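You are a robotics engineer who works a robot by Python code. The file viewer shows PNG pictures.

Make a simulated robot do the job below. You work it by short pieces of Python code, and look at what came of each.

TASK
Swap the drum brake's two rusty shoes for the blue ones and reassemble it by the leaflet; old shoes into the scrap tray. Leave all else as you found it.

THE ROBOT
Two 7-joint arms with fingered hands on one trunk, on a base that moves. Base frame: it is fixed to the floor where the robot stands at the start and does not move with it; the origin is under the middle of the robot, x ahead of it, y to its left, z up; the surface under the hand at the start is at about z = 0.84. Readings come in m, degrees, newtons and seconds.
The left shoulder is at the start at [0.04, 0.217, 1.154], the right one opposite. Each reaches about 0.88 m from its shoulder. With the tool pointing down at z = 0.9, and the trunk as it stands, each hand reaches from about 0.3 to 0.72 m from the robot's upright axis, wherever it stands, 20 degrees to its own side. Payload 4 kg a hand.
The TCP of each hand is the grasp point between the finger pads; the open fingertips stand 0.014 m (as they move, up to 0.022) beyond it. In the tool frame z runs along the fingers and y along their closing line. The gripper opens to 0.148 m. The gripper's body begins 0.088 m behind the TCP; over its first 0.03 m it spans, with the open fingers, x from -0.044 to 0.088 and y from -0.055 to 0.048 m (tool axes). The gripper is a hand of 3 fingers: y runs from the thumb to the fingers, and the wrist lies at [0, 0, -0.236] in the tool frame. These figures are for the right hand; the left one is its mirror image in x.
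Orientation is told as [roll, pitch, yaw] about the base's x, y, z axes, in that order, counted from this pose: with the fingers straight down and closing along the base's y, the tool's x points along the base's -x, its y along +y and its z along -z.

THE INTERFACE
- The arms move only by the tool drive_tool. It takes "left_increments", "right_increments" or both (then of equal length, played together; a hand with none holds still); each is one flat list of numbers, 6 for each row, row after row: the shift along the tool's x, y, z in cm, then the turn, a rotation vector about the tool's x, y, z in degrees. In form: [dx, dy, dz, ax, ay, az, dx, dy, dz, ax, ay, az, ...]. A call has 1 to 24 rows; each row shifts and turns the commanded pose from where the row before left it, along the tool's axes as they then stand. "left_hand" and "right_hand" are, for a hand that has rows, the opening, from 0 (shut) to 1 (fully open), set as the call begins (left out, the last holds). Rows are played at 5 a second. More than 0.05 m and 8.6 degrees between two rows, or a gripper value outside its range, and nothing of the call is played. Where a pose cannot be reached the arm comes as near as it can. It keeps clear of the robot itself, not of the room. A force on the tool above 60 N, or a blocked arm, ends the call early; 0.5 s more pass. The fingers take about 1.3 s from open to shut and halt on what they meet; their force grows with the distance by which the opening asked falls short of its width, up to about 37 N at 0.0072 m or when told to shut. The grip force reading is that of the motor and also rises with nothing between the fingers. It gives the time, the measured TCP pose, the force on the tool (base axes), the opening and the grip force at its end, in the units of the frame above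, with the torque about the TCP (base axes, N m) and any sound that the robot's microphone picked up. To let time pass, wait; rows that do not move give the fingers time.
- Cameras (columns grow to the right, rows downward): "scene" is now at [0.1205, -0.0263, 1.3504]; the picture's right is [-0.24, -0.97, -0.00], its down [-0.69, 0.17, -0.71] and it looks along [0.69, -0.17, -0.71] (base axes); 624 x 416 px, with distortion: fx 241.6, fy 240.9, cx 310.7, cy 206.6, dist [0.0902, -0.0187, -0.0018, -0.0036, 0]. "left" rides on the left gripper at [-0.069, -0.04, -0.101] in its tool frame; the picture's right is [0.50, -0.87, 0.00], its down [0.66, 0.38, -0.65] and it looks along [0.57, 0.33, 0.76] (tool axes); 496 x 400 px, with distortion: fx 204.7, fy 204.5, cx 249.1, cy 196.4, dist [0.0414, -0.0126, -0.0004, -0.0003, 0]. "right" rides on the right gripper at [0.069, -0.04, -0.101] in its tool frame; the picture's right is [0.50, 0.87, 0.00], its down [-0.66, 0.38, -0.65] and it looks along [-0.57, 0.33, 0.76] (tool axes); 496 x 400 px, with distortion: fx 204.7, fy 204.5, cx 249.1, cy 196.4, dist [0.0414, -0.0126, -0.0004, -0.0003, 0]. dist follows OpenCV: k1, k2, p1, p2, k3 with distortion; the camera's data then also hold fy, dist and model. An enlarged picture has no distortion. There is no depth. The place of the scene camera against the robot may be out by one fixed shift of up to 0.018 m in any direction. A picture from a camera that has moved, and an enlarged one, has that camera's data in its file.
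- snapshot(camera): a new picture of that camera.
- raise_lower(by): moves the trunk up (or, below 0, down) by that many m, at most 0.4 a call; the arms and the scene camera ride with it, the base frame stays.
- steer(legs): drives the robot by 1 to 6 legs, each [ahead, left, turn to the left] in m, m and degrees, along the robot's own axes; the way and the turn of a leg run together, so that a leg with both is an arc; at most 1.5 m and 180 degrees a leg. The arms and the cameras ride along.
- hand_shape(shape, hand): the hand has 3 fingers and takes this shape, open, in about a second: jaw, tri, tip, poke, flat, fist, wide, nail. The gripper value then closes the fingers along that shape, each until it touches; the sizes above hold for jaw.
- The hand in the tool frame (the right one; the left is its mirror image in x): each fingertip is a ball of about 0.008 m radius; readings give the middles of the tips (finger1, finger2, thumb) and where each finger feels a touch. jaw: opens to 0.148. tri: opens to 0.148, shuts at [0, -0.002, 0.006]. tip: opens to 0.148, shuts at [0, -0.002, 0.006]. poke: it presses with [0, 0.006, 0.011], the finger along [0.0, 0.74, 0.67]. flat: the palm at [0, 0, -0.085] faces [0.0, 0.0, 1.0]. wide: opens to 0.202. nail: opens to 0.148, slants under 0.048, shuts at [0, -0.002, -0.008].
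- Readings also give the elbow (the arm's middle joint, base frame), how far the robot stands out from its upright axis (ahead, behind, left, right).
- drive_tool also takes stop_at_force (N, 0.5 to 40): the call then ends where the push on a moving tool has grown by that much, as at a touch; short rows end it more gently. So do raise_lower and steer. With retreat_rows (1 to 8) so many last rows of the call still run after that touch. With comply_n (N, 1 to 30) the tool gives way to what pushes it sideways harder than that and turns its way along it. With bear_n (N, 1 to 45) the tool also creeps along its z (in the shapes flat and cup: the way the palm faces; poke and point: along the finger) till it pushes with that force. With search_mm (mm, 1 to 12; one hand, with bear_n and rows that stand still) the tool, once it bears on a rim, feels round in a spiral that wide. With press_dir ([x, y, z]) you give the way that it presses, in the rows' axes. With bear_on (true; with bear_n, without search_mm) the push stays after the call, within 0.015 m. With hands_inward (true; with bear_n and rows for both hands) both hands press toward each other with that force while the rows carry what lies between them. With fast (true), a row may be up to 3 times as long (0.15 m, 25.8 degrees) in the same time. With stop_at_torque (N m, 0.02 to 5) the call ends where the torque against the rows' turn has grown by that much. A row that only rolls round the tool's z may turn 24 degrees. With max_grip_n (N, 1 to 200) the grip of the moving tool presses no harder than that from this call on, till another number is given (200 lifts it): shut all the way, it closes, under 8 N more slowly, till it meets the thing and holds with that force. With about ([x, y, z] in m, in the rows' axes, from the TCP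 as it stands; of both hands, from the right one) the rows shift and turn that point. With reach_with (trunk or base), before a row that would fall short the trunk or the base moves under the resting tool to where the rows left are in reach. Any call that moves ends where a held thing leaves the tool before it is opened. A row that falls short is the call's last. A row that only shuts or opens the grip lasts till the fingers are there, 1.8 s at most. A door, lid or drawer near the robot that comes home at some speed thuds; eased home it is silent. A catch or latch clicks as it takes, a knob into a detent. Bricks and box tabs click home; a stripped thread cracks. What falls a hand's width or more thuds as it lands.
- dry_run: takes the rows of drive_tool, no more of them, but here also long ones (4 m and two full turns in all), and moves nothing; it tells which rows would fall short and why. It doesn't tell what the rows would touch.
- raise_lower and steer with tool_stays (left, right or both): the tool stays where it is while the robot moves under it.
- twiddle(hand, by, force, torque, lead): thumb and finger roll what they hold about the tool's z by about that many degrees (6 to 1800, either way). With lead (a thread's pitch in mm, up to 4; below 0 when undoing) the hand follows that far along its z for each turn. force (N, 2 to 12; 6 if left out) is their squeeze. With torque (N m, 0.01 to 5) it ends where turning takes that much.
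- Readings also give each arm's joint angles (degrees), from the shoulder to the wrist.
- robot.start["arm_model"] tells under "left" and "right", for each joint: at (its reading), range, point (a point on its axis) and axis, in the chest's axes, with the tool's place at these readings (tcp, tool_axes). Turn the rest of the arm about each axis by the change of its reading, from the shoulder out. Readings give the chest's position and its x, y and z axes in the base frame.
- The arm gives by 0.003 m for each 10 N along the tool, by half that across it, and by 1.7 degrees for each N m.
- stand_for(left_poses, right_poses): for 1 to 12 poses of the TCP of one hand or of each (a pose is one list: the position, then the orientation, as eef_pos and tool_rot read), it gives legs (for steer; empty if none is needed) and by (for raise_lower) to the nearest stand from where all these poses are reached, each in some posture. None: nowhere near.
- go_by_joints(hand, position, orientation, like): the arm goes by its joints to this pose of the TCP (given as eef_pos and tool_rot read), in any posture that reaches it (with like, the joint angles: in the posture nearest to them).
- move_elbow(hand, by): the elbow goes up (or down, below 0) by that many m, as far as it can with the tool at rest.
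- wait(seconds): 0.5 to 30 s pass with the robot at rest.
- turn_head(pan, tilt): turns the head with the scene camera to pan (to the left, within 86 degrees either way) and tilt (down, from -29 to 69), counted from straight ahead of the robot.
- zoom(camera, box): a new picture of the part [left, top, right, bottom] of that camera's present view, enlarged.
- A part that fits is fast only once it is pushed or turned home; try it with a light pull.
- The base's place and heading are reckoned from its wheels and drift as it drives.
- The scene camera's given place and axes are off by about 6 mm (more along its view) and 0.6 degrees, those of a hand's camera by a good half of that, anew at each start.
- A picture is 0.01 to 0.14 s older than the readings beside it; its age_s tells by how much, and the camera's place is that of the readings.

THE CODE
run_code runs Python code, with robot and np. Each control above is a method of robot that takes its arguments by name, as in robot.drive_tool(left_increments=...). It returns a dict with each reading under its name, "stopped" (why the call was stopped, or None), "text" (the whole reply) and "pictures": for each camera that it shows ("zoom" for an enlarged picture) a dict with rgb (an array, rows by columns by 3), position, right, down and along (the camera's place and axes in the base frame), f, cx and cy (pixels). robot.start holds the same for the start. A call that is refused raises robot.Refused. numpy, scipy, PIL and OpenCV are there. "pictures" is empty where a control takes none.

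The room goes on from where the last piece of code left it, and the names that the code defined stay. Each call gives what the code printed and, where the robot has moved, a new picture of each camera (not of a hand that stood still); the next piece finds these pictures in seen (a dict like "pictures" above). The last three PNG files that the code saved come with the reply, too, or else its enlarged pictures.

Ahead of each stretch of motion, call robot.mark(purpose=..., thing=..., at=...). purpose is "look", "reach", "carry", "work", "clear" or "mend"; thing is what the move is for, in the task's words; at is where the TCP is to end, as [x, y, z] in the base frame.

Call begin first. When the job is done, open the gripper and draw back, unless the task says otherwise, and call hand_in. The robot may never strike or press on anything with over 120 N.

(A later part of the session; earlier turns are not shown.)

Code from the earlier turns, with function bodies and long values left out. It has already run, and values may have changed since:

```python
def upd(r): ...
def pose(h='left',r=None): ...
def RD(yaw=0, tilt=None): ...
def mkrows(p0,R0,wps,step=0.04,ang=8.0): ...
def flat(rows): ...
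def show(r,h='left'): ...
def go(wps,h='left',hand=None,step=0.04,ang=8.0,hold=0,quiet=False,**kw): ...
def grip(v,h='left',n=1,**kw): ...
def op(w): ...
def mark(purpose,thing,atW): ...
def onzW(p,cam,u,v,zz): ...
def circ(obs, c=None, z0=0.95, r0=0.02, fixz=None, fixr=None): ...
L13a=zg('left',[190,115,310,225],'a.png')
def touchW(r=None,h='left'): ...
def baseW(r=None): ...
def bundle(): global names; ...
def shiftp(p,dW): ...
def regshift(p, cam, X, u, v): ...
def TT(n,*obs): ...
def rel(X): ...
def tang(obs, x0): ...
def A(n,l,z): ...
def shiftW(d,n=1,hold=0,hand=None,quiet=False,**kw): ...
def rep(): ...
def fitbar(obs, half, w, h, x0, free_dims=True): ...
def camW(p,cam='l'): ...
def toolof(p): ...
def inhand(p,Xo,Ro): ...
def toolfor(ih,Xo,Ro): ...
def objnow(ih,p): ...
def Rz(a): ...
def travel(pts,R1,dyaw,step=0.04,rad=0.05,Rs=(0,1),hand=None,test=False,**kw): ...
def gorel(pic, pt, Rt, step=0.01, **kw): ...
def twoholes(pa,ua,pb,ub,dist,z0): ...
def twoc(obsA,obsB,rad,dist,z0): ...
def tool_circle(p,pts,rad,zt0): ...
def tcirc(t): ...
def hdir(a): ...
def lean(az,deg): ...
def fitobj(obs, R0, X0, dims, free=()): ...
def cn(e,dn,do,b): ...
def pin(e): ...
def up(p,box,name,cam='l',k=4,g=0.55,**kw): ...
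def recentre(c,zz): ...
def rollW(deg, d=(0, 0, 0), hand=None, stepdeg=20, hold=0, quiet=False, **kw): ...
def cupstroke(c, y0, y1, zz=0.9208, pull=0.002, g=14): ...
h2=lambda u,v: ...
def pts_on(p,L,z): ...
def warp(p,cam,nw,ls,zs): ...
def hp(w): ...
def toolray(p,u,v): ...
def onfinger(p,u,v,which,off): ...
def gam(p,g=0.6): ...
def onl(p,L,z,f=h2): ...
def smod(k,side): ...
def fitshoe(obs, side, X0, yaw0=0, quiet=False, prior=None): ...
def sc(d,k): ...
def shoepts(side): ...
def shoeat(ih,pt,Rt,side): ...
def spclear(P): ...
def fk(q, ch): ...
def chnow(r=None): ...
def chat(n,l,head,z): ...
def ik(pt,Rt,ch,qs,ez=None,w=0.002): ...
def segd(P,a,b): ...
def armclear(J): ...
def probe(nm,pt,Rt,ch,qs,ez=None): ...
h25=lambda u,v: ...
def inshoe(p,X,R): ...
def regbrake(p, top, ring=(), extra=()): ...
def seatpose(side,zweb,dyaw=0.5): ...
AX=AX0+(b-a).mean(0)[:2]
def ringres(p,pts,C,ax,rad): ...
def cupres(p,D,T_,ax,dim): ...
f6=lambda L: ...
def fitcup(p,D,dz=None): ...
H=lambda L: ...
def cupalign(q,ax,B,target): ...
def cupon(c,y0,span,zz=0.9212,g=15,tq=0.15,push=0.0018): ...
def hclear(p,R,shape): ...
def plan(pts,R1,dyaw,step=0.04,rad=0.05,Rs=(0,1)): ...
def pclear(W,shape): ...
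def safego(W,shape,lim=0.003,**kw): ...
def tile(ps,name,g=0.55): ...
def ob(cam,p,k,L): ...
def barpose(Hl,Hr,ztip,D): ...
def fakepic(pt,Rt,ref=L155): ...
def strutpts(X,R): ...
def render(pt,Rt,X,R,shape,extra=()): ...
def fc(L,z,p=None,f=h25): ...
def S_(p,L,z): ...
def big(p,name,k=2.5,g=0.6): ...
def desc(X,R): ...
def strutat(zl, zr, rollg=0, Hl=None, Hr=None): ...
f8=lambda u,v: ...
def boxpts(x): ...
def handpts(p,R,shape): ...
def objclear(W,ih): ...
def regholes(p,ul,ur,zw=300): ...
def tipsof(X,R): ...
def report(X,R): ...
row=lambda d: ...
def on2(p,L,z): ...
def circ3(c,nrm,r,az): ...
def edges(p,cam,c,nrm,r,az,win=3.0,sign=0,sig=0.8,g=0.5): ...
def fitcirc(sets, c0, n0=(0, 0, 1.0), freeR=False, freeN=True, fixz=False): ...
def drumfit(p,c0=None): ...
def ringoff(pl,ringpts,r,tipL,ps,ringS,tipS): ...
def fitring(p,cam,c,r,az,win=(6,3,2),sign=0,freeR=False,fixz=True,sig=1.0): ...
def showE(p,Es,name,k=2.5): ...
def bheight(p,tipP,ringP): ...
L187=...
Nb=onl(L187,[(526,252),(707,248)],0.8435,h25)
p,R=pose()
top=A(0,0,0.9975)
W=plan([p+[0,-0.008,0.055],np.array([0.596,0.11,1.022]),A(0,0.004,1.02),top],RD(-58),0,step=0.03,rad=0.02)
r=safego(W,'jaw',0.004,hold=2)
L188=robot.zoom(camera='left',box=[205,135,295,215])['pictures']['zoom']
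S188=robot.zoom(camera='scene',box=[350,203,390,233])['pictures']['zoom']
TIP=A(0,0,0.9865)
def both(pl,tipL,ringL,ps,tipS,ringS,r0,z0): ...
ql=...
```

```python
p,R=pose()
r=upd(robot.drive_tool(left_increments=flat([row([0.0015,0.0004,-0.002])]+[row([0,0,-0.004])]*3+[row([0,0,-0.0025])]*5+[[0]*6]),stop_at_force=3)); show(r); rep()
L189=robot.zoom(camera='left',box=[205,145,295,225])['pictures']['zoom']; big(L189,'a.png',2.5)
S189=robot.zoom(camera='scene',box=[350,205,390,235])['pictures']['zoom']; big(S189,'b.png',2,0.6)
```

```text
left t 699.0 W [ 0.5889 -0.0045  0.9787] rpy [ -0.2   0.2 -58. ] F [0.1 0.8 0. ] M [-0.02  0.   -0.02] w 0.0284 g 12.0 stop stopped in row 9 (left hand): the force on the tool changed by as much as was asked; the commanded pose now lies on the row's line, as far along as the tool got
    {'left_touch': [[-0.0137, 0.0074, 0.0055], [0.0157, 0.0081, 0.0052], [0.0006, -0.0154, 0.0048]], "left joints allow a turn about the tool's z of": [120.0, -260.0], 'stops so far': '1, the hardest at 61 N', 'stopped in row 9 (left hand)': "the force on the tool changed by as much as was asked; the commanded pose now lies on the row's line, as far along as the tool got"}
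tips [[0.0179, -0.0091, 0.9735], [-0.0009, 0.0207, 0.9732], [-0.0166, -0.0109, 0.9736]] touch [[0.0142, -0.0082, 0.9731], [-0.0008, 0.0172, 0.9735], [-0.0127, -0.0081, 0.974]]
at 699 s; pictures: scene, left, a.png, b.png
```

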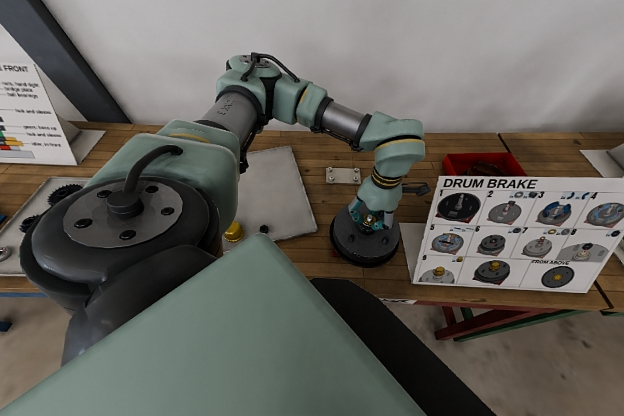

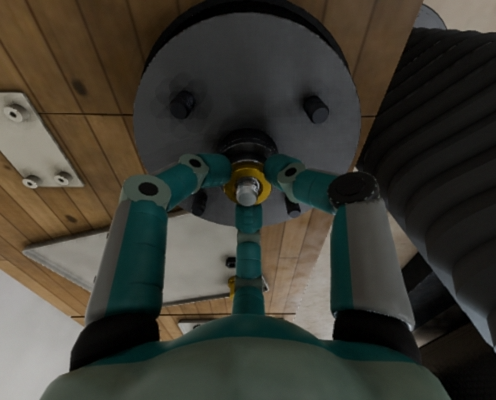

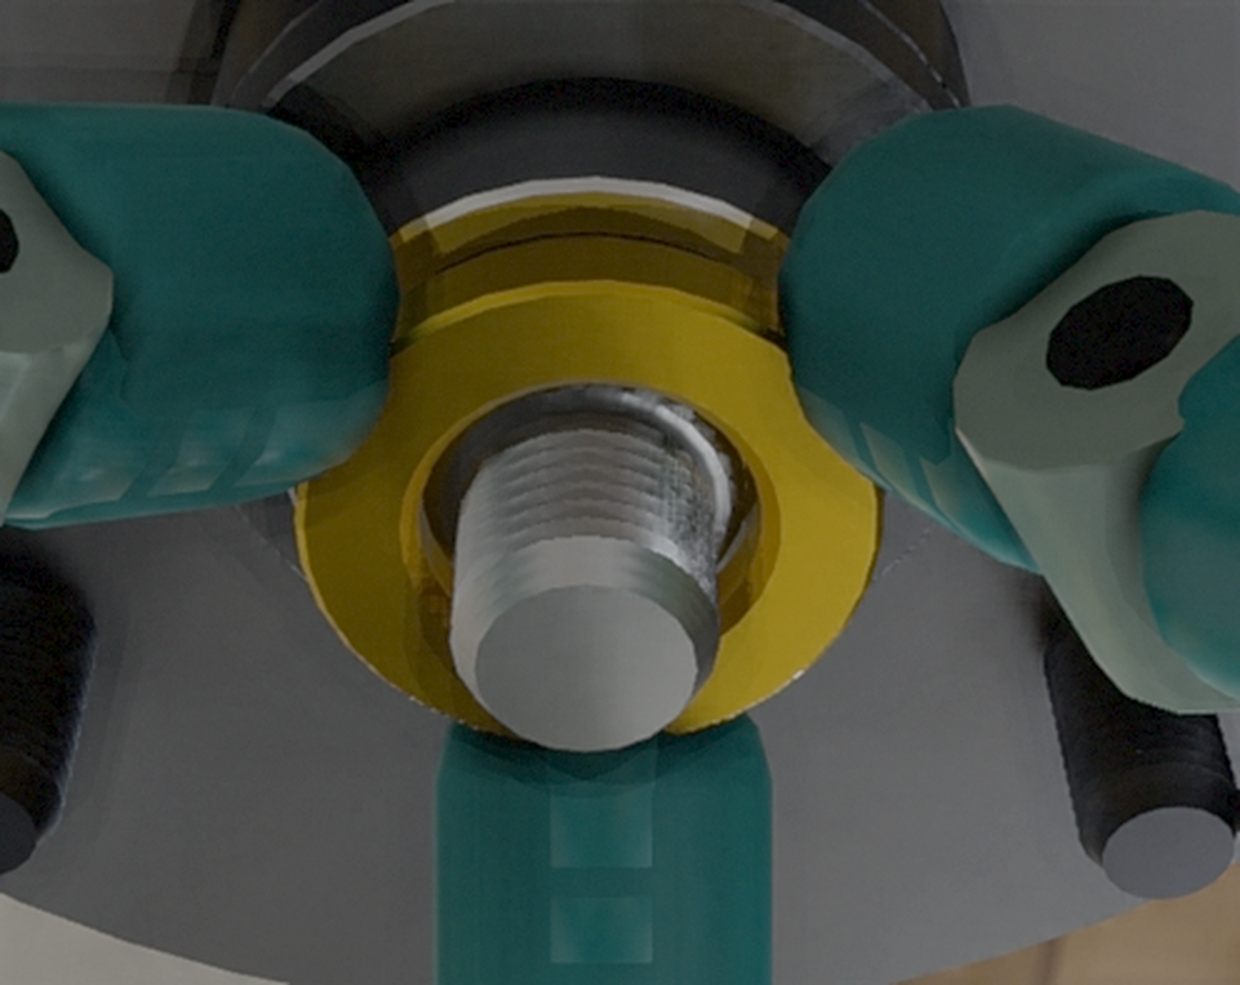

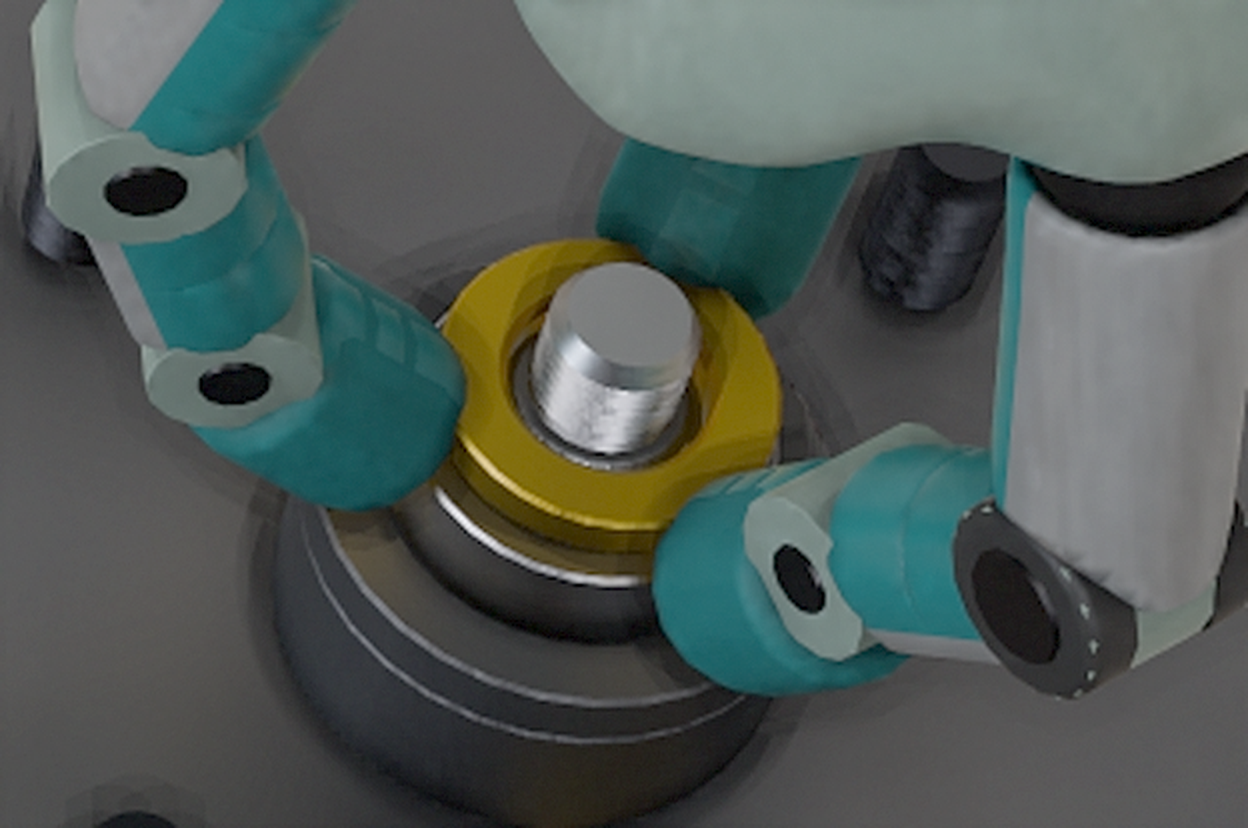

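```python
mark('clear','washer',A(0,0,1.02))
r=grip(op(0.040),n=1); rep()
L190=robot.zoom(camera='left',box=[205,145,295,225])['pictures']['zoom']; big(L190,'a.png',2.5)
S190=robot.zoom(camera='scene',box=[350,205,390,235])['pictures']['zoom']; big(S190,'b.png',2,0.6)
big(L13a,'c.png',2.5)
```

```text
left t 700.9 W [ 0.5891 -0.0027  0.9778] rpy [ -0.2   0.1 -58. ] F [-0.1 -0.6  0. ] M [ 0.01  0.03 -0.02] w 0.0398 g 0.0 stop None
    {'left_mean force': [0.39, 0.05, 0.35], 'right_mean force': [-0.1, -0.15, -0.02], "left joints allow a turn about the tool's z of": [120.0, -260.0], 'stops so far': '1, the hardest at 61 N'}
tips [[0.0258, -0.0115, 0.9721], [-0.0001, 0.0292, 0.9722], [-0.0226, -0.0139, 0.9725]] touch []
at 701 s; pictures: scene, left, a.png, b.png, c.png
```

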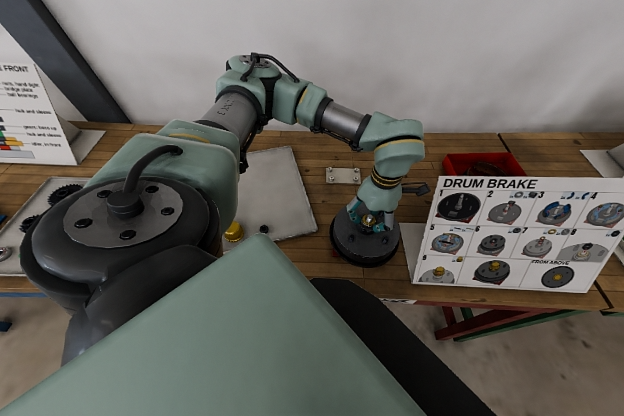

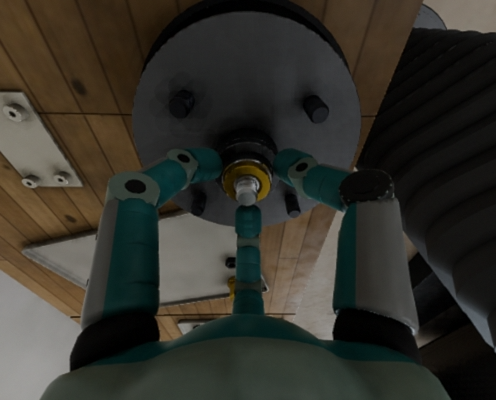

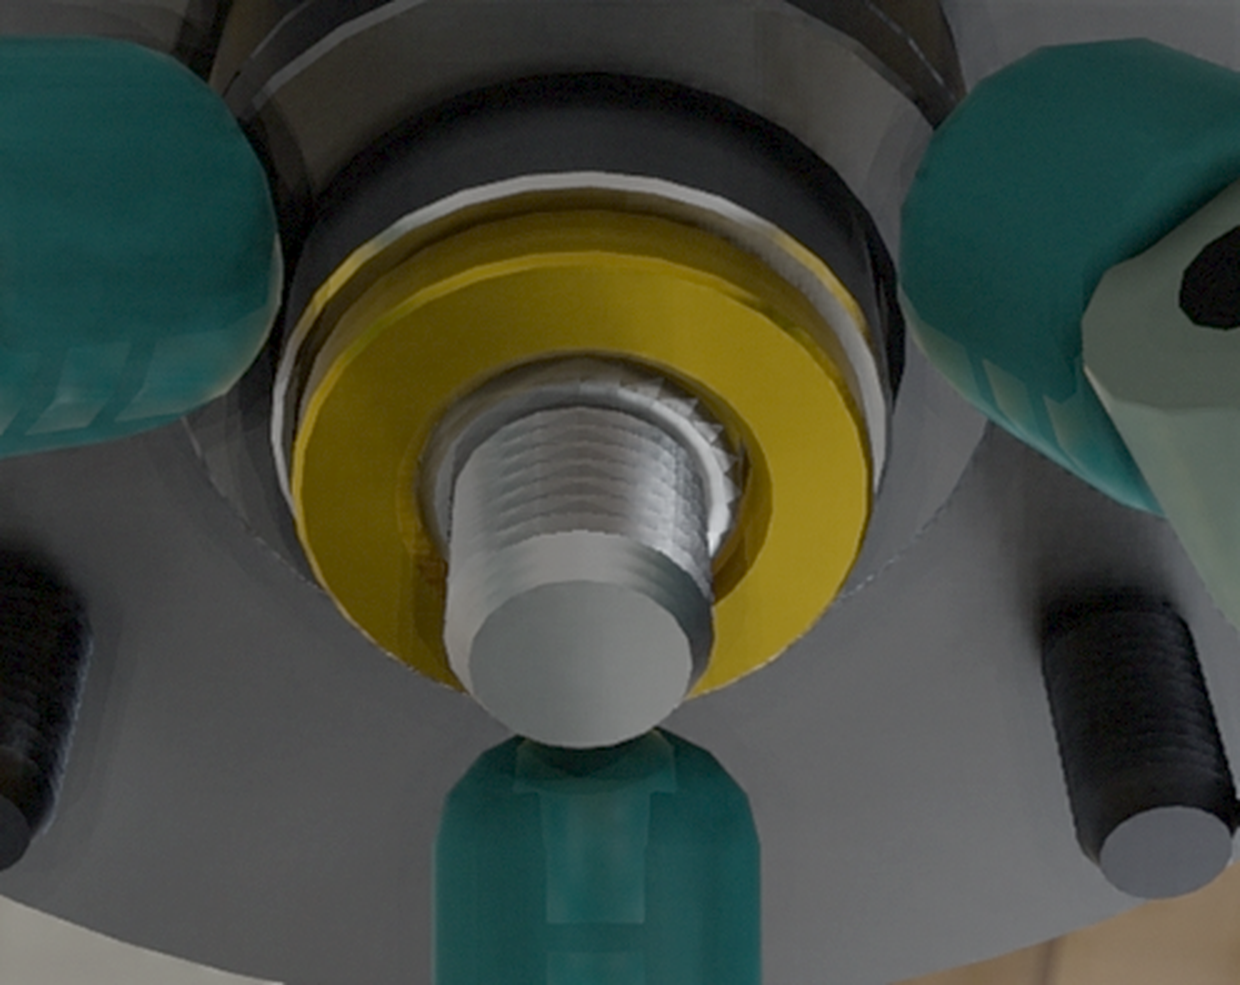

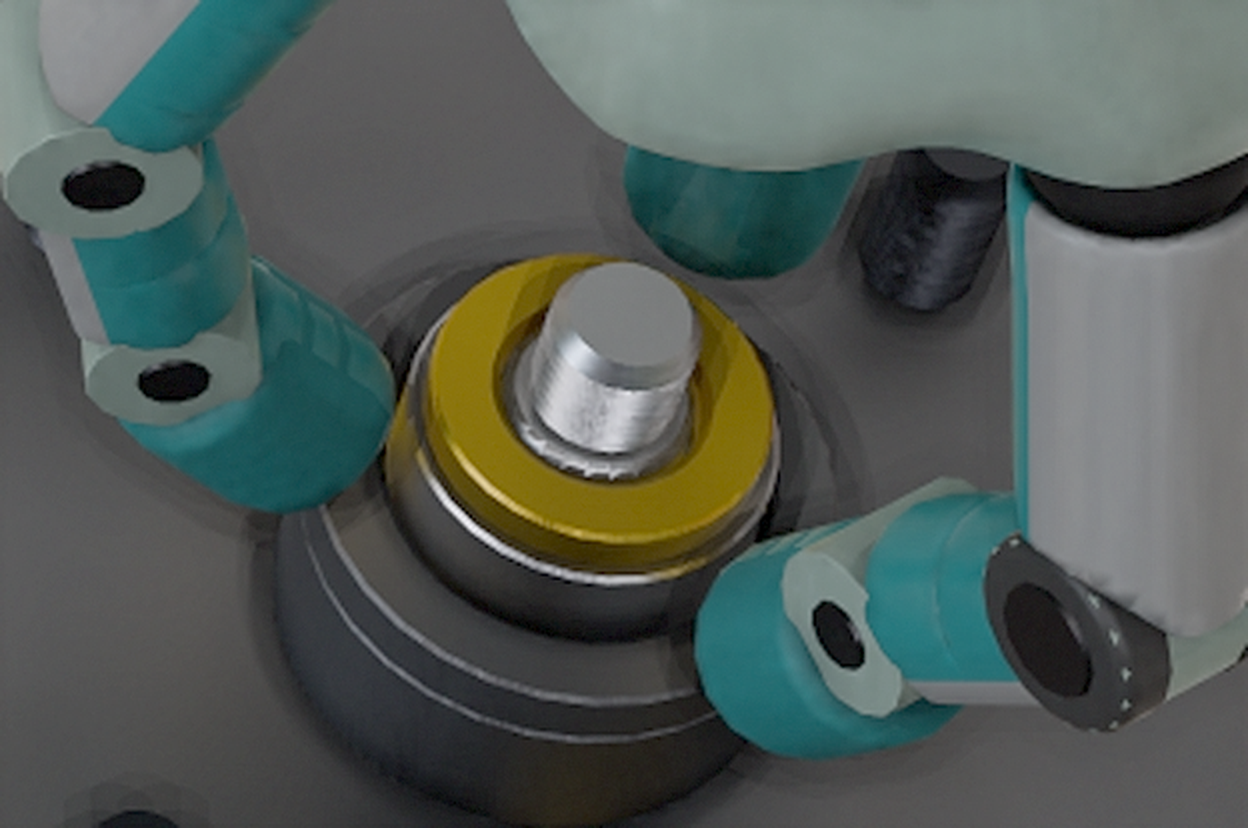

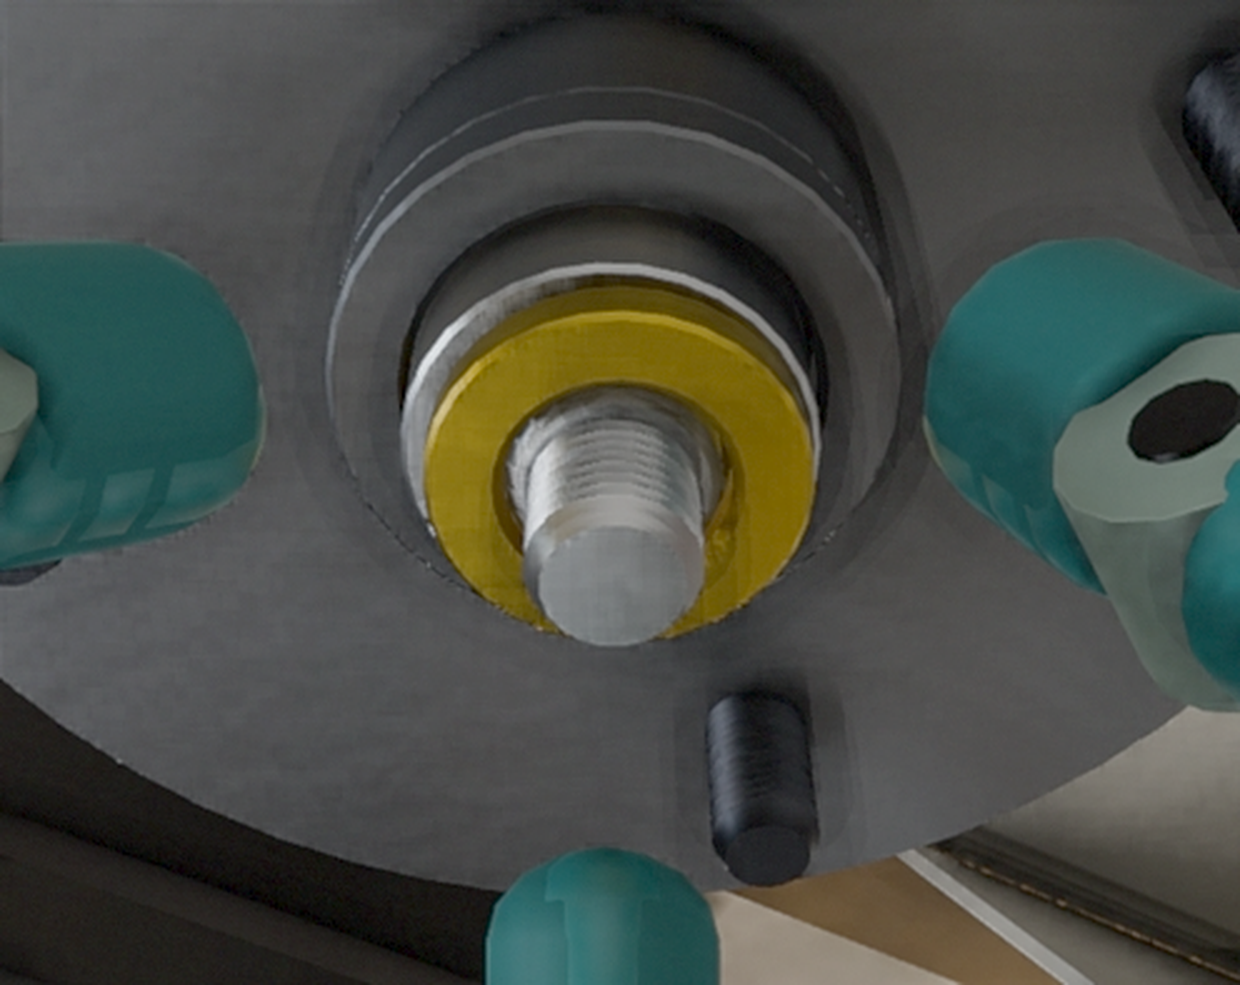

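```python
nut=np.array([0.6122,0.2905]); hov=np.r_[nut,0.880]
mark('reach','hex nut',np.r_[nut,0.859])
W=plan([A(0,0,1.0),A(0.002,0.008,1.022),np.array([0.605,0.20,1.0]),np.r_[nut,0.93],hov],RD(-57.3),0,step=0.035,rad=0.02)
r=safego(W,'jaw',0.003,hand=op(0.035),hold=1); rep()
L191=robot.zoom(camera='left',box=[200,120,300,210])['pictures']['zoom']; big(L191,'a.png',2.5,0.45)
S191=robot.zoom(camera='scene',box=[348,205,390,237])['pictures']['zoom']; big(S191,'b.png',2,0.6)
```

```text
clear (array([0.0072, 0.0262]), array([0, 0]), 13)
left t 704.7 W [0.6118 0.2907 0.8796] rpy [  0.   -0.2 -57.5] F [0.5 0.3 0.8] M [0.03 0.   0.03] w 0.0345 g 0.0 stop None
    {"left joints allow a turn about the tool's z of": [100.0, -240.0], 'stops so far': '1, the hardest at 61 N'}
tips [[0.0468, 0.2831, 0.874], [0.0222, 0.3201, 0.8729], [0.0018, 0.2804, 0.8731]] touch []
at 705 s; pictures: scene, left, a.png, b.png
```

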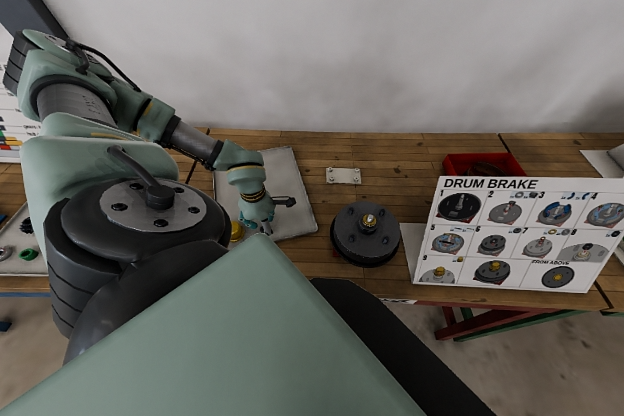

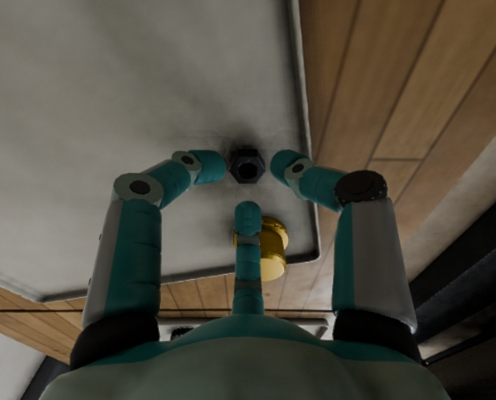

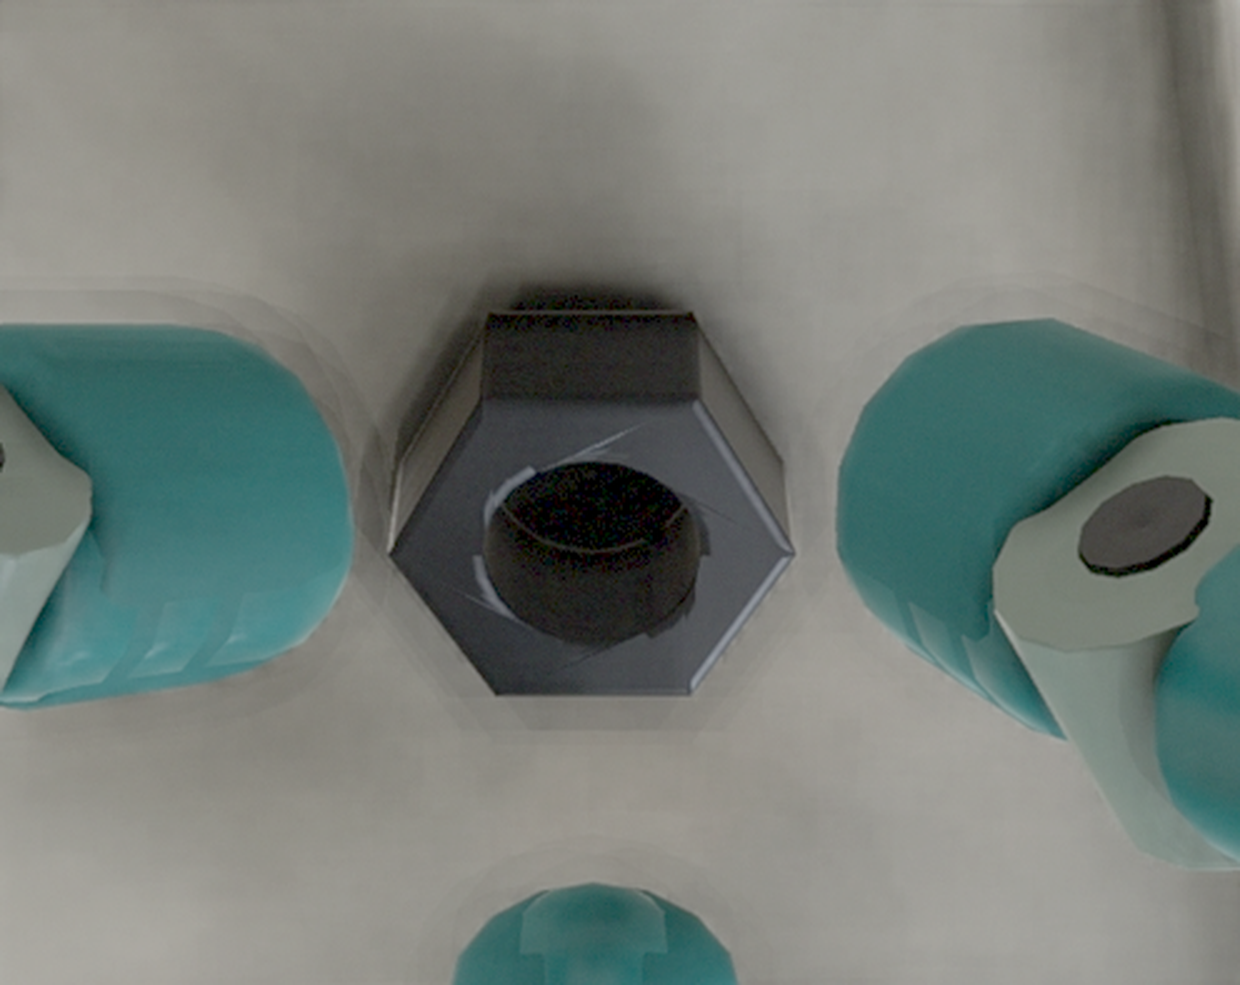

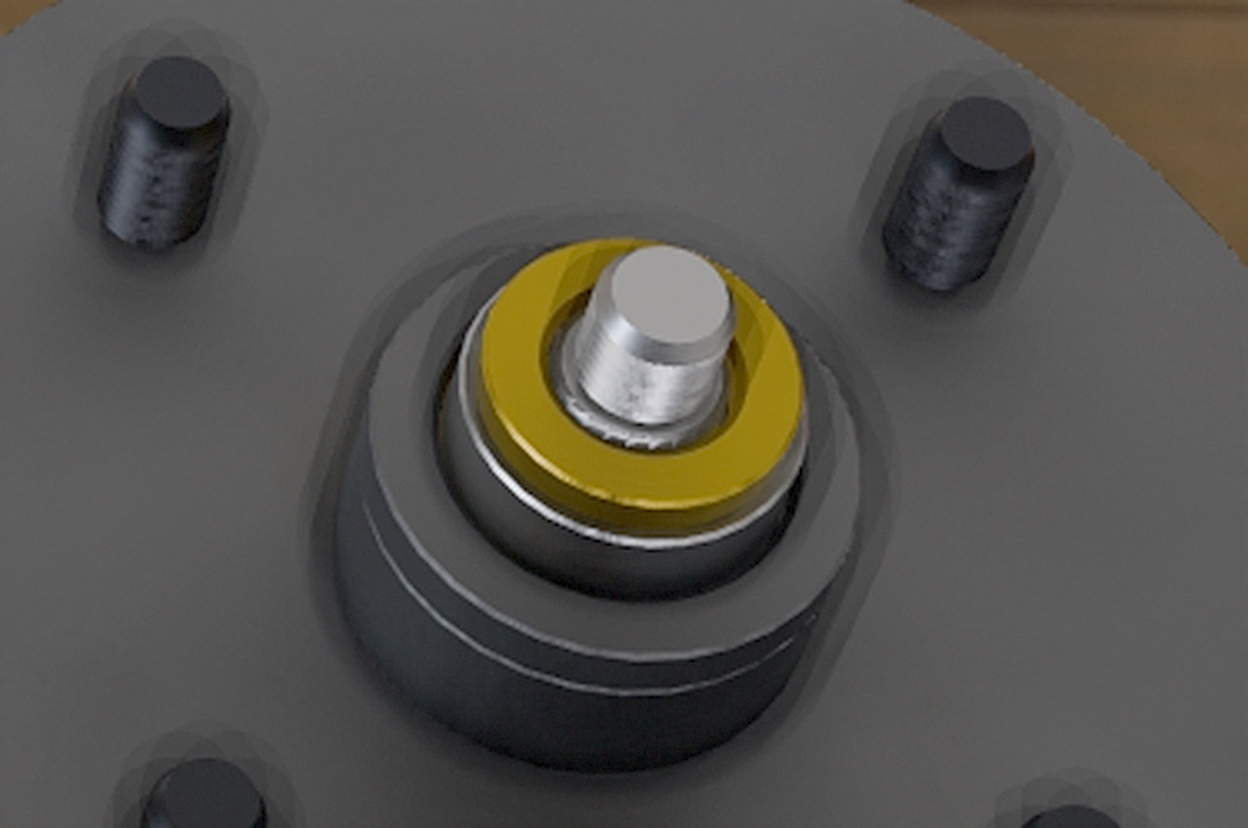

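```python
p0,R0=toolof(L191); print(p0)
HX=[(483,400),(698,398),(796,553),(691,695),(497,695),(388,554)]
for z in (0.855,0.856,0.857):
    P=onl(L191,HX,z,h25); print(z,((P.mean(0)-p0)*1000).round(1),np.linalg.norm(P-P.mean(0),axis=1).mean().round(4))
Pb=onl(L191,[(489,313),(692,313)],0.8435,h25); print(Pb,onl(L191,HX[:2],0.856,h25))
P=onl(L191,HX,0.856,h25); d=P.mean(0)-p0
p,R=pose(); dz=0.8595-0.8798
r=upd(robot.drive_tool(left_increments=flat([row([d[0],d[1],dz*0.4]),row([0,0,dz*0.3]),row([0,0,dz*0.2]),row([0,0,dz*0.1]),[0]*6]),stop_at_force=2.5)); show(r); rep()
if r['stopped'] or len(touchW()): r=shiftW([0,0,0.001]); rep()
r=grip(0.0,n=2,max_grip_n=4); rep()
r=grip(0.0,n=2,max_grip_n=15); rep()
mark('carry','hex nut',A(0,0,0.996))
r=shiftW([0,0,0.02],n=2,hold=1); rep()
L192=robot.zoom(camera='left',box=[205,140,295,220])['pictures']['zoom']; big(L192,'a.png',2.5,0.45)
```

```text
[0.6134 0.2908 0.8795]
0.855 [ -0.2   1.3 -24.5] 0.014
0.856 [ -0.2   0.7 -23.5] 0.0139
0.857 [ -0.2   0.  -22.5] 0.0138
[[0.6208 0.2802 0.8435]
 [0.6068 0.2796 0.8435]] [[0.6207 0.28   0.856 ]
 [0.6068 0.2792 0.856 ]]
left t 706.1 W [0.6141 0.29   0.8579] rpy [  0.   -0.1 -57.5] F [1.2 0.5 1.7] M [ 0.04 -0.02  0.  ] w 0.0345 g 0.1 stop None
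    {'left_touch': [None, [0.0222, 0.0113, 0.0151], [0.0005, -0.0285, 0.0155]], "left joints allow a turn about the tool's z of": [100.0, -240.0], 'stops so far': '1, the hardest at 61 N'}
tips [[0.0491, 0.2825, 0.8522], [0.0245, 0.3195, 0.8513], [0.0042, 0.281, 0.8526]] touch [[0.0236, 0.3189, 0.8428], [0.0017, 0.2792, 0.8424]]
left t 706.6 W [0.6125 0.2884 0.8596] rpy [  0.   -0.2 -57.5] F [0.5 0.6 0.1] M [-0.01 -0.02  0.02] w 0.0345 g 0.0 stop None
    {"left joints allow a turn about the tool's z of": [100.0, -240.0], 'stops so far': '1, the hardest at 61 N'}
tips [[0.0474, 0.2808, 0.854], [0.0228, 0.3178, 0.8529], [0.0024, 0.2791, 0.8537]] touch []
left t 707.9 W [0.6133 0.2899 0.8596] rpy [  0.   -0.2 -57.5] F [ 0.4 -0.1 -0.4] M [ 0.    0.   -0.01] w 0.0188 g 3.8 stop None
    {'left_mean force': [0.16, 0.01, 0.17], 'left_touch': [[-0.0099, 0.0059, 0.0059], [0.0105, 0.0069, 0.0062], [0.0001, -0.0112, 0.0061]], 'right_mean force': [0.28, -0.12, 0.07], "left joints allow a turn about the tool's z of": [100.0, -240.0], 'stops so far': '1, the hardest at 61 N'}
tips [[0.0407, 0.2852, 0.8542], [0.0252, 0.3126, 0.8535], [0.0105, 0.285, 0.8537]] touch [[0.0355, 0.2888, 0.8537], [0.0253, 0.3065, 0.8534], [0.0157, 0.288, 0.8535]]
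left t 708.4 W [0.6135 0.2899 0.8595] rpy [  0.   -0.2 -57.5] F [0.3 0.3 0. ] M [0.   0.   0.05] w 0.0186 g 10.5 stop None
    {'left_mean force': [-0.06, 0.09, 0.06], 'left_touch': [[-0.0105, 0.0059, 0.0061], [0.0112, 0.0073, 0.006], [-0.0007, -0.0106, 0.0054]], 'right_mean force': [-0.18, 0.17, 0.1], "left joints allow a turn about the tool's z of": [100.0, -240.0], 'stops so far': '1, the hardest at 61 N'}
tips [[0.0401, 0.2857, 0.8535], [0.0242, 0.3119, 0.8538], [0.0106, 0.2849, 0.8536]] touch [[0.0359, 0.2882, 0.8534], [0.0254, 0.3073, 0.8535], [0.0167, 0.2876, 0.8541]]
left t 709.3 W [0.6128 0.2909 0.8804] rpy [  0.   -0.2 -57.5] F [-0.1  0.1 -0.7] M [ 0.01  0.02 -0.04] w 0.0186 g 10.4 stop None
    {'left_touch': [[-0.0095, 0.006, 0.0057], [0.012, 0.0073, 0.0059], [-0.0002, -0.0111, 0.0063]], "left joints allow a turn about the tool's z of": [100.0, -240.0], 'stops so far': '1, the hardest at 61 N'}
tips [[0.0395, 0.2867, 0.8744], [0.0236, 0.313, 0.8747], [0.0117, 0.2863, 0.8747]] touch [[0.0348, 0.2901, 0.8747], [0.0244, 0.309, 0.8745], [0.0154, 0.2888, 0.8741]]
at 709 s; pictures: scene, left, a.png
```

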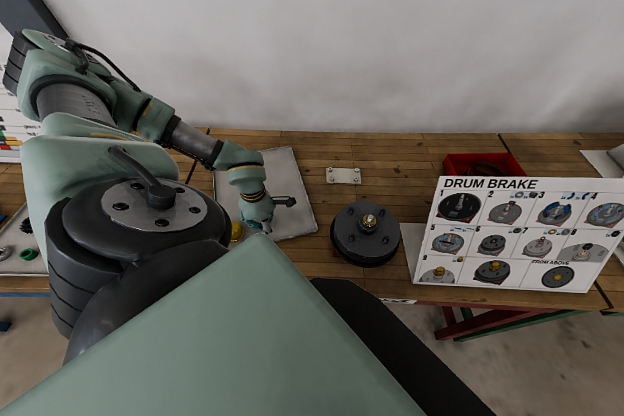

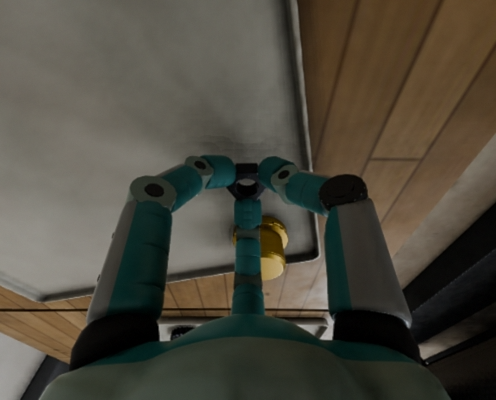

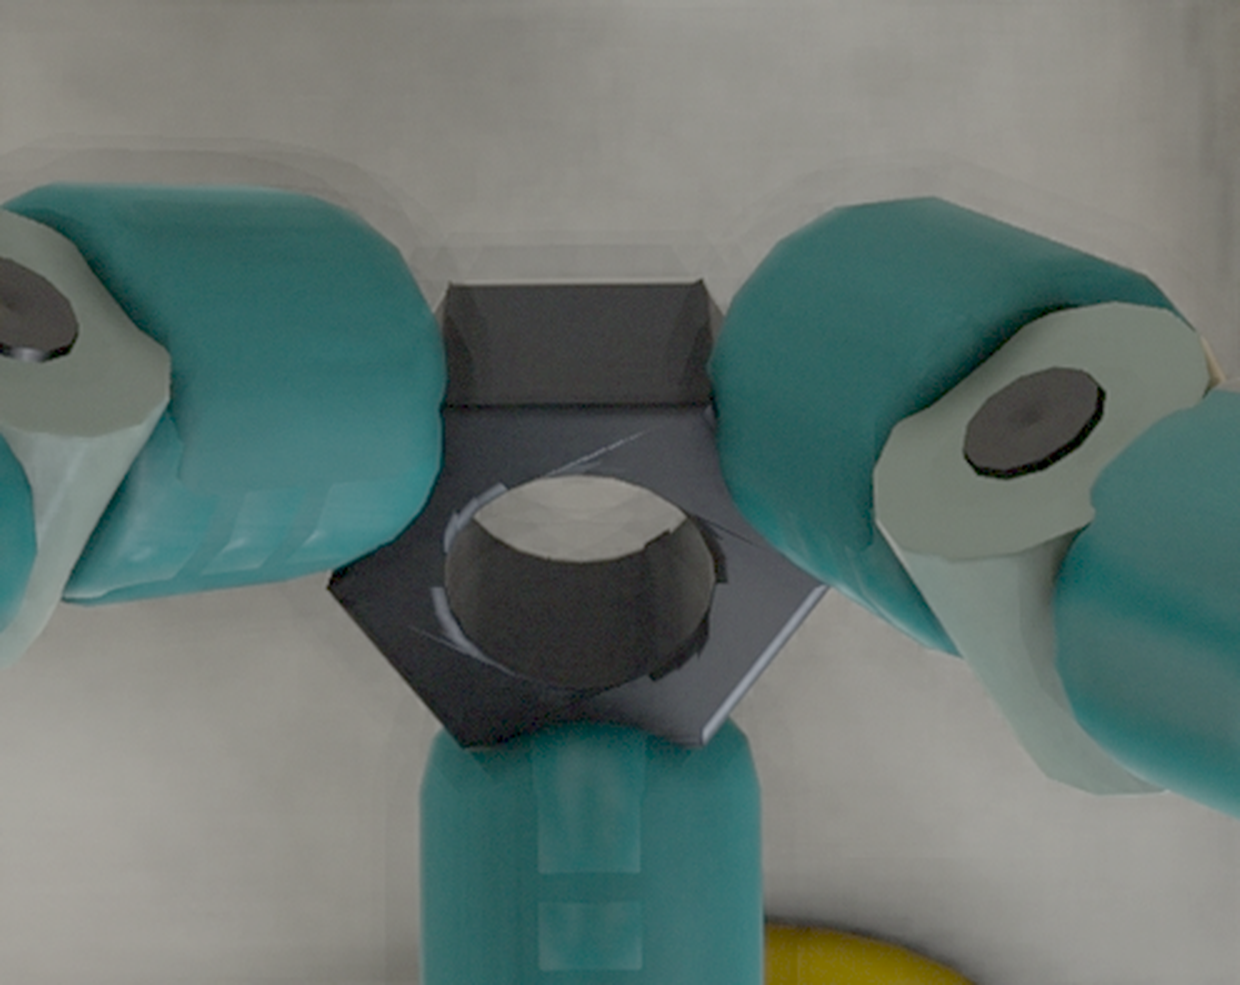

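```python
def hexpt(k,top=True): return lambda d:[d['r']*np.cos(np.radians(60*k)),d['r']*np.sin(np.radians(60*k)),0 if top else -d['h']]
ND={'r':0.0139,'h':0.0123}
p0,R0=toolof(L192)
# object frame: k=0 is the corner at the picture's left, k=1 the near-left one
a0=np.degrees(np.arctan2(*(onzW(L192,'l',*h25(328,583),p0[2]-0.0035)-p0)[[1,0]])); print(a0)
o=ob('l',L192,2.5,[(hexpt(0),328,583),(hexpt(-1),441,405),(hexpt(-2),713,403),(hexpt(3),830,585),(hexpt(2),705,745),(hexpt(1),465,748),(hexpt(-1,False),450,283),(hexpt(-2,False),703,281)])
X,Rn,d,res=fitobj(o,Rz(a0),p0-[0,0,0.0035],ND,('h',)); IHN=inhand(L192,X,Rn); print(IHN[0],d,res,'nut axis in tool deg',np.degrees(IHN[1][:2,2]))
p,R=pose()
top=A(0,0,1.006)
W=plan([p+[0,-0.008,0.055],np.array([0.596,0.11,1.024]),A(0,0.004,1.022),top],RD(150),207.5,step=0.03,rad=0.02,Rs=(0.05,0.95))
print(pclear(W,'jaw'))
rows=mkrows(p,R,W[2::3]+[W[-1]],10,170); print(robot.dry_run(left_increments=flat(rows))['text'][:200])
```

```text
6.6861545665175015
[0.0009 0.0008 0.0035] {'h': np.float64(0.0117)} [-0.2  0.7  0.2 -0.  -0.6 -0.   0.5 -0.4 -0.4  0.1 -0.2 -0.2  0.5 -0.   0.2 -0.  -0.3] nut axis in tool deg [0.6956 0.6884]
(array([0.0134, 0.0687]), array([30, 30]), 31)
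every row is in reach
left fingertips at the last pose, as now bent (base frame): [[0.523, -0.227, 0.999], [0.542, -0.251, 0.999], [0.552, -0.224, 0.999]]
at 709 s; pictures: scene
```

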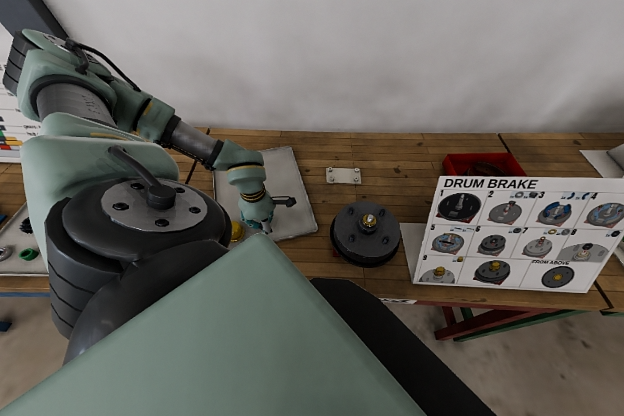

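```python
Rt=RD(165); top=A(0,0,1.0052)-np.r_[(Rt@IHN[0])[:2]*0.7,0]
W=plan([p+[0,-0.008,0.055],np.array([0.596,0.11,1.024]),top+[0,0.004,0.017],top],Rt,222.5,step=0.03,rad=0.02,Rs=(0.04,0.96))
r=safego(W,'jaw',0.004,hold=2); rep()
L193=robot.zoom(camera='left',box=[200,120,300,210])['pictures']['zoom']; big(L193,'a.png',2.5,0.5)
S193=robot.zoom(camera='scene',box=[350,203,390,233])['pictures']['zoom']; big(S193,'b.png',2,0.5)
```

```text
clear (array([0.0123, 0.0802]), array([32, 32]), 33)
left t 717.6 W [ 0.5879 -0.0049  1.0043] rpy [ -0.2   0.  164.8] F [ 0.2 -1.1 -0.5] M [-0.   -0.02  0.  ] w 0.0193 g 10.1 stop None
    {'left_mean force': [-0.02, 0.01, -0.59], 'left_touch': [[-0.0114, 0.0052, 0.0054], [0.0103, 0.0052, 0.0052], [-0.0006, -0.0113, 0.0057]], 'right_mean force': [0.15, -0.15, 0.24], "left joints allow a turn about the tool's z of": [350.0, -40.0], 'stops so far': '1, the hardest at 61 N'}
tips [[-0.0174, -0.0042, 0.9997], [0.0123, -0.0129, 0.9978], [0.0049, 0.015, 0.998]] touch [[-0.0126, -0.0029, 0.9989], [0.0084, -0.0086, 0.9991], [0.0022, 0.0102, 0.9986]]
at 718 s; pictures: scene, left, a.png, b.png
```

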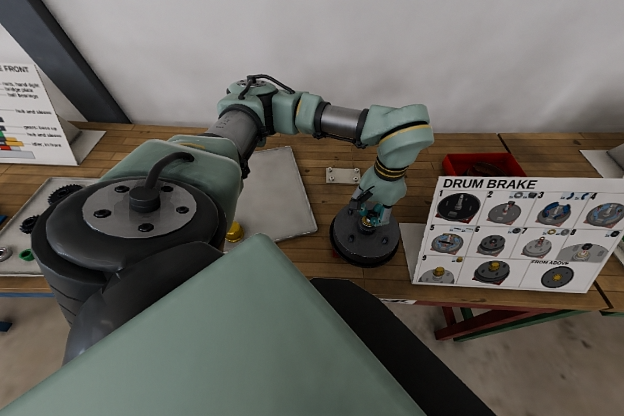

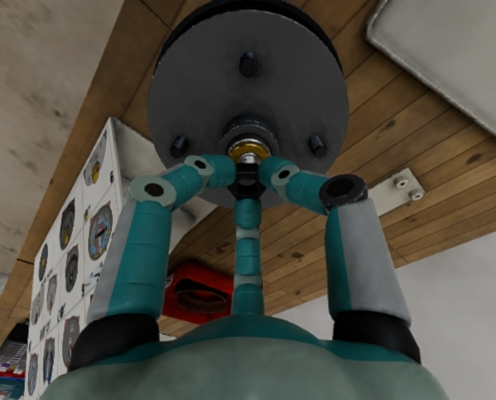

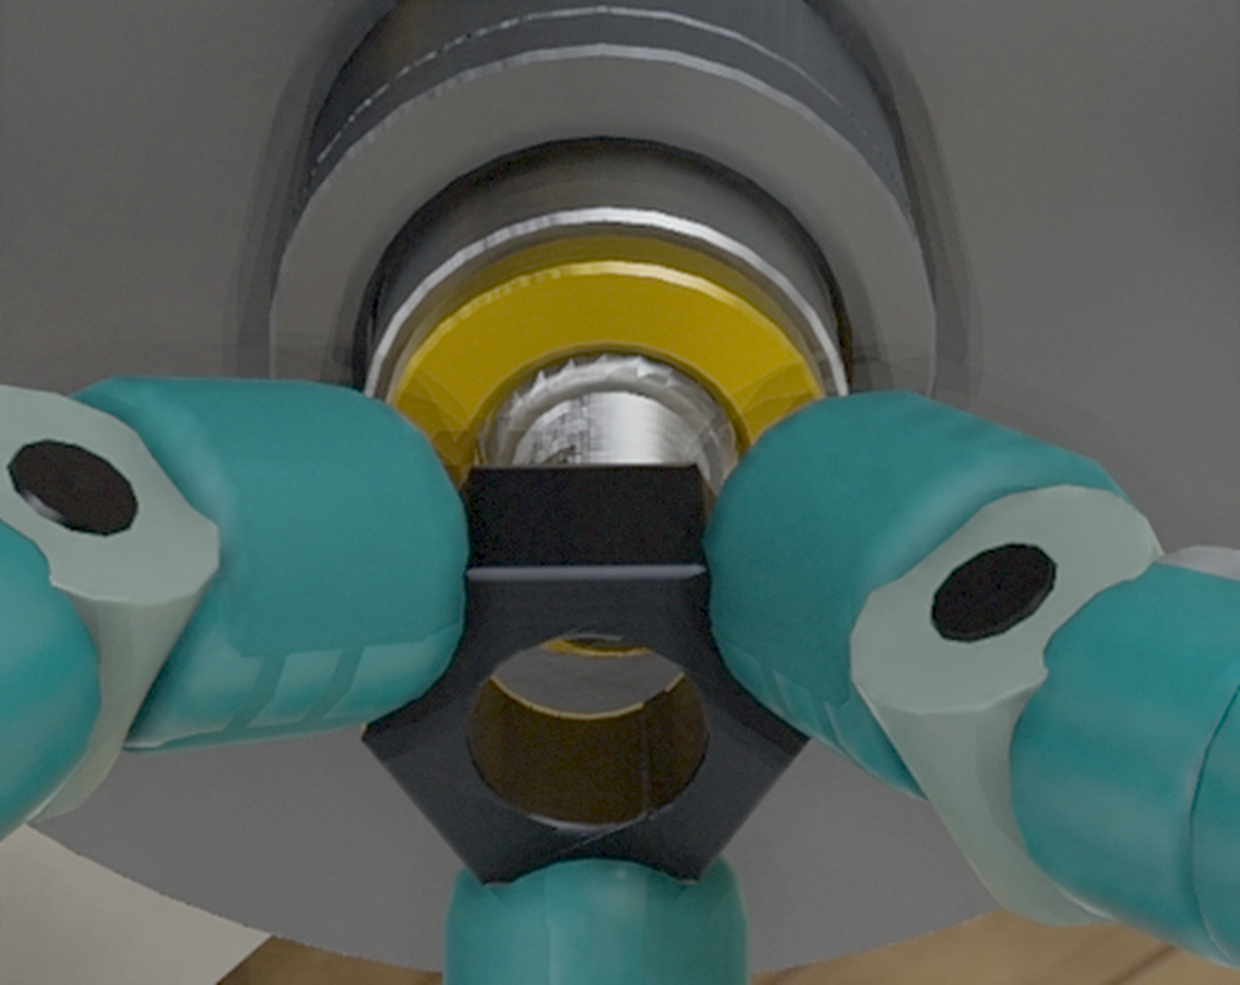

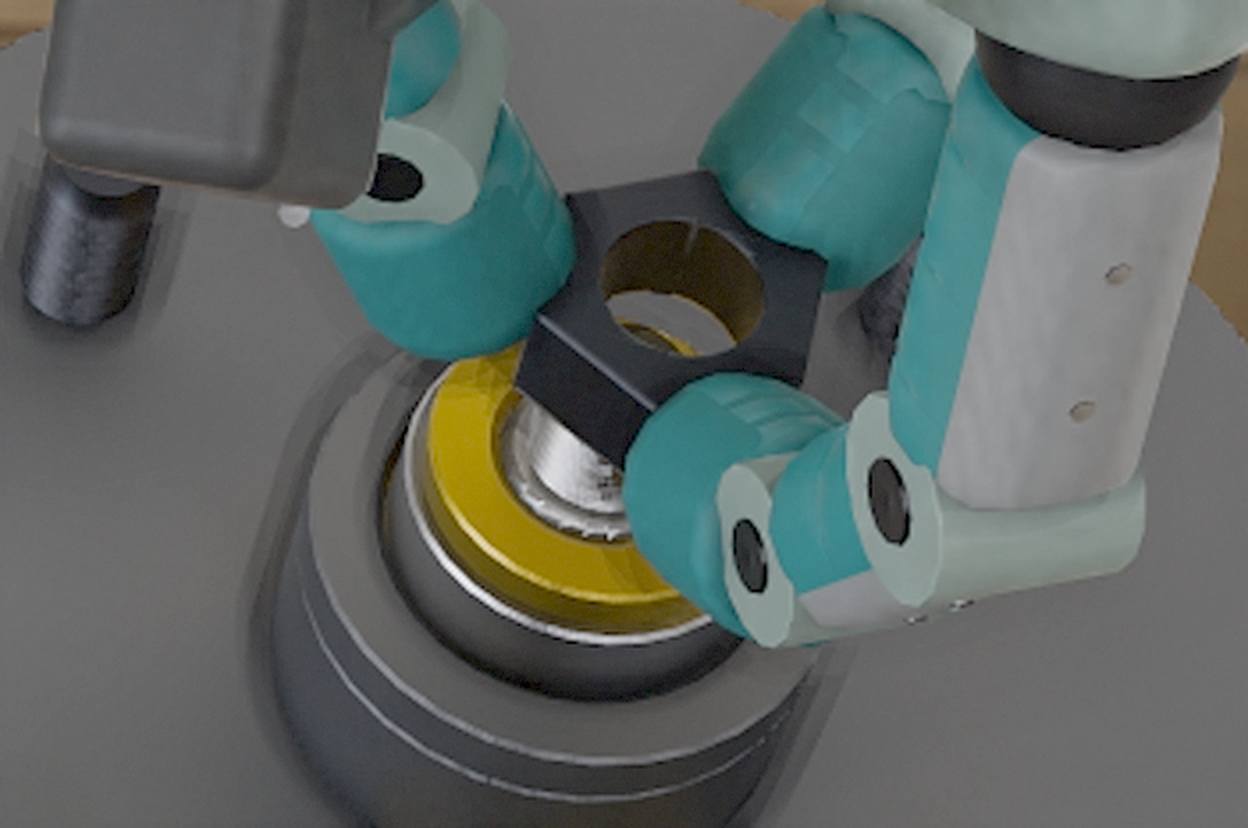

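```python
p0,R0=toolof(L193)
hub=fc([(270,340),(937,350),(603,43),(420,92),(790,98),(305,210),(905,215)],0.958,L193); print(hub,rel(p0))
q=shiftp(L193,np.r_[AX-hub['c'],0])
Xn,Rn=objnow(IHN,q)
o=ob('l',q,2.5,[(hexpt(0),362,739),(hexpt(-1),466,570),(hexpt(-2),707,569),(hexpt(3),809,739),(hexpt(2),699,881),(hexpt(1),484,884),(hexpt(-1,False),472,466),(hexpt(-2,False),697,464)])
ND['h']=0.0118
X,Rn,d,res=fitobj(o,Rn,Xn,ND); Bn=X+Rn@np.array([0,0,-0.0118]); print('hand',rel(X),rel(Bn),np.degrees(Rn[:2,2]))
qs_=shiftp(S193,regshift(S193,'s',TIP,*h2(636,370)))
for z in (X[2]-0.001,X[2],X[2]+0.001): print('scene',z,rel(onzW(qs_,'s',*h2(683,287),z)))
```

```text
{'z': 0.958, 'r': np.float64(0.025), 'c': array([ 0.5887, -0.0031]), 'rms': np.float64(0.08)} [ 0.0004 -0.0006  1.0037]
hand [ 0.0004 -0.002   1.0005] [ 0.0004 -0.0021  0.9887] [-0.1617  0.2182]
scene 0.9994711574499754 [ 0.0006 -0.0018  0.9995]
scene 1.0004711574499754 [-0.     -0.0015  1.0005]
scene 1.0014711574499753 [-0.0007 -0.0012  1.0015]
at 718 s; pictures: none, as the robot has not moved
```

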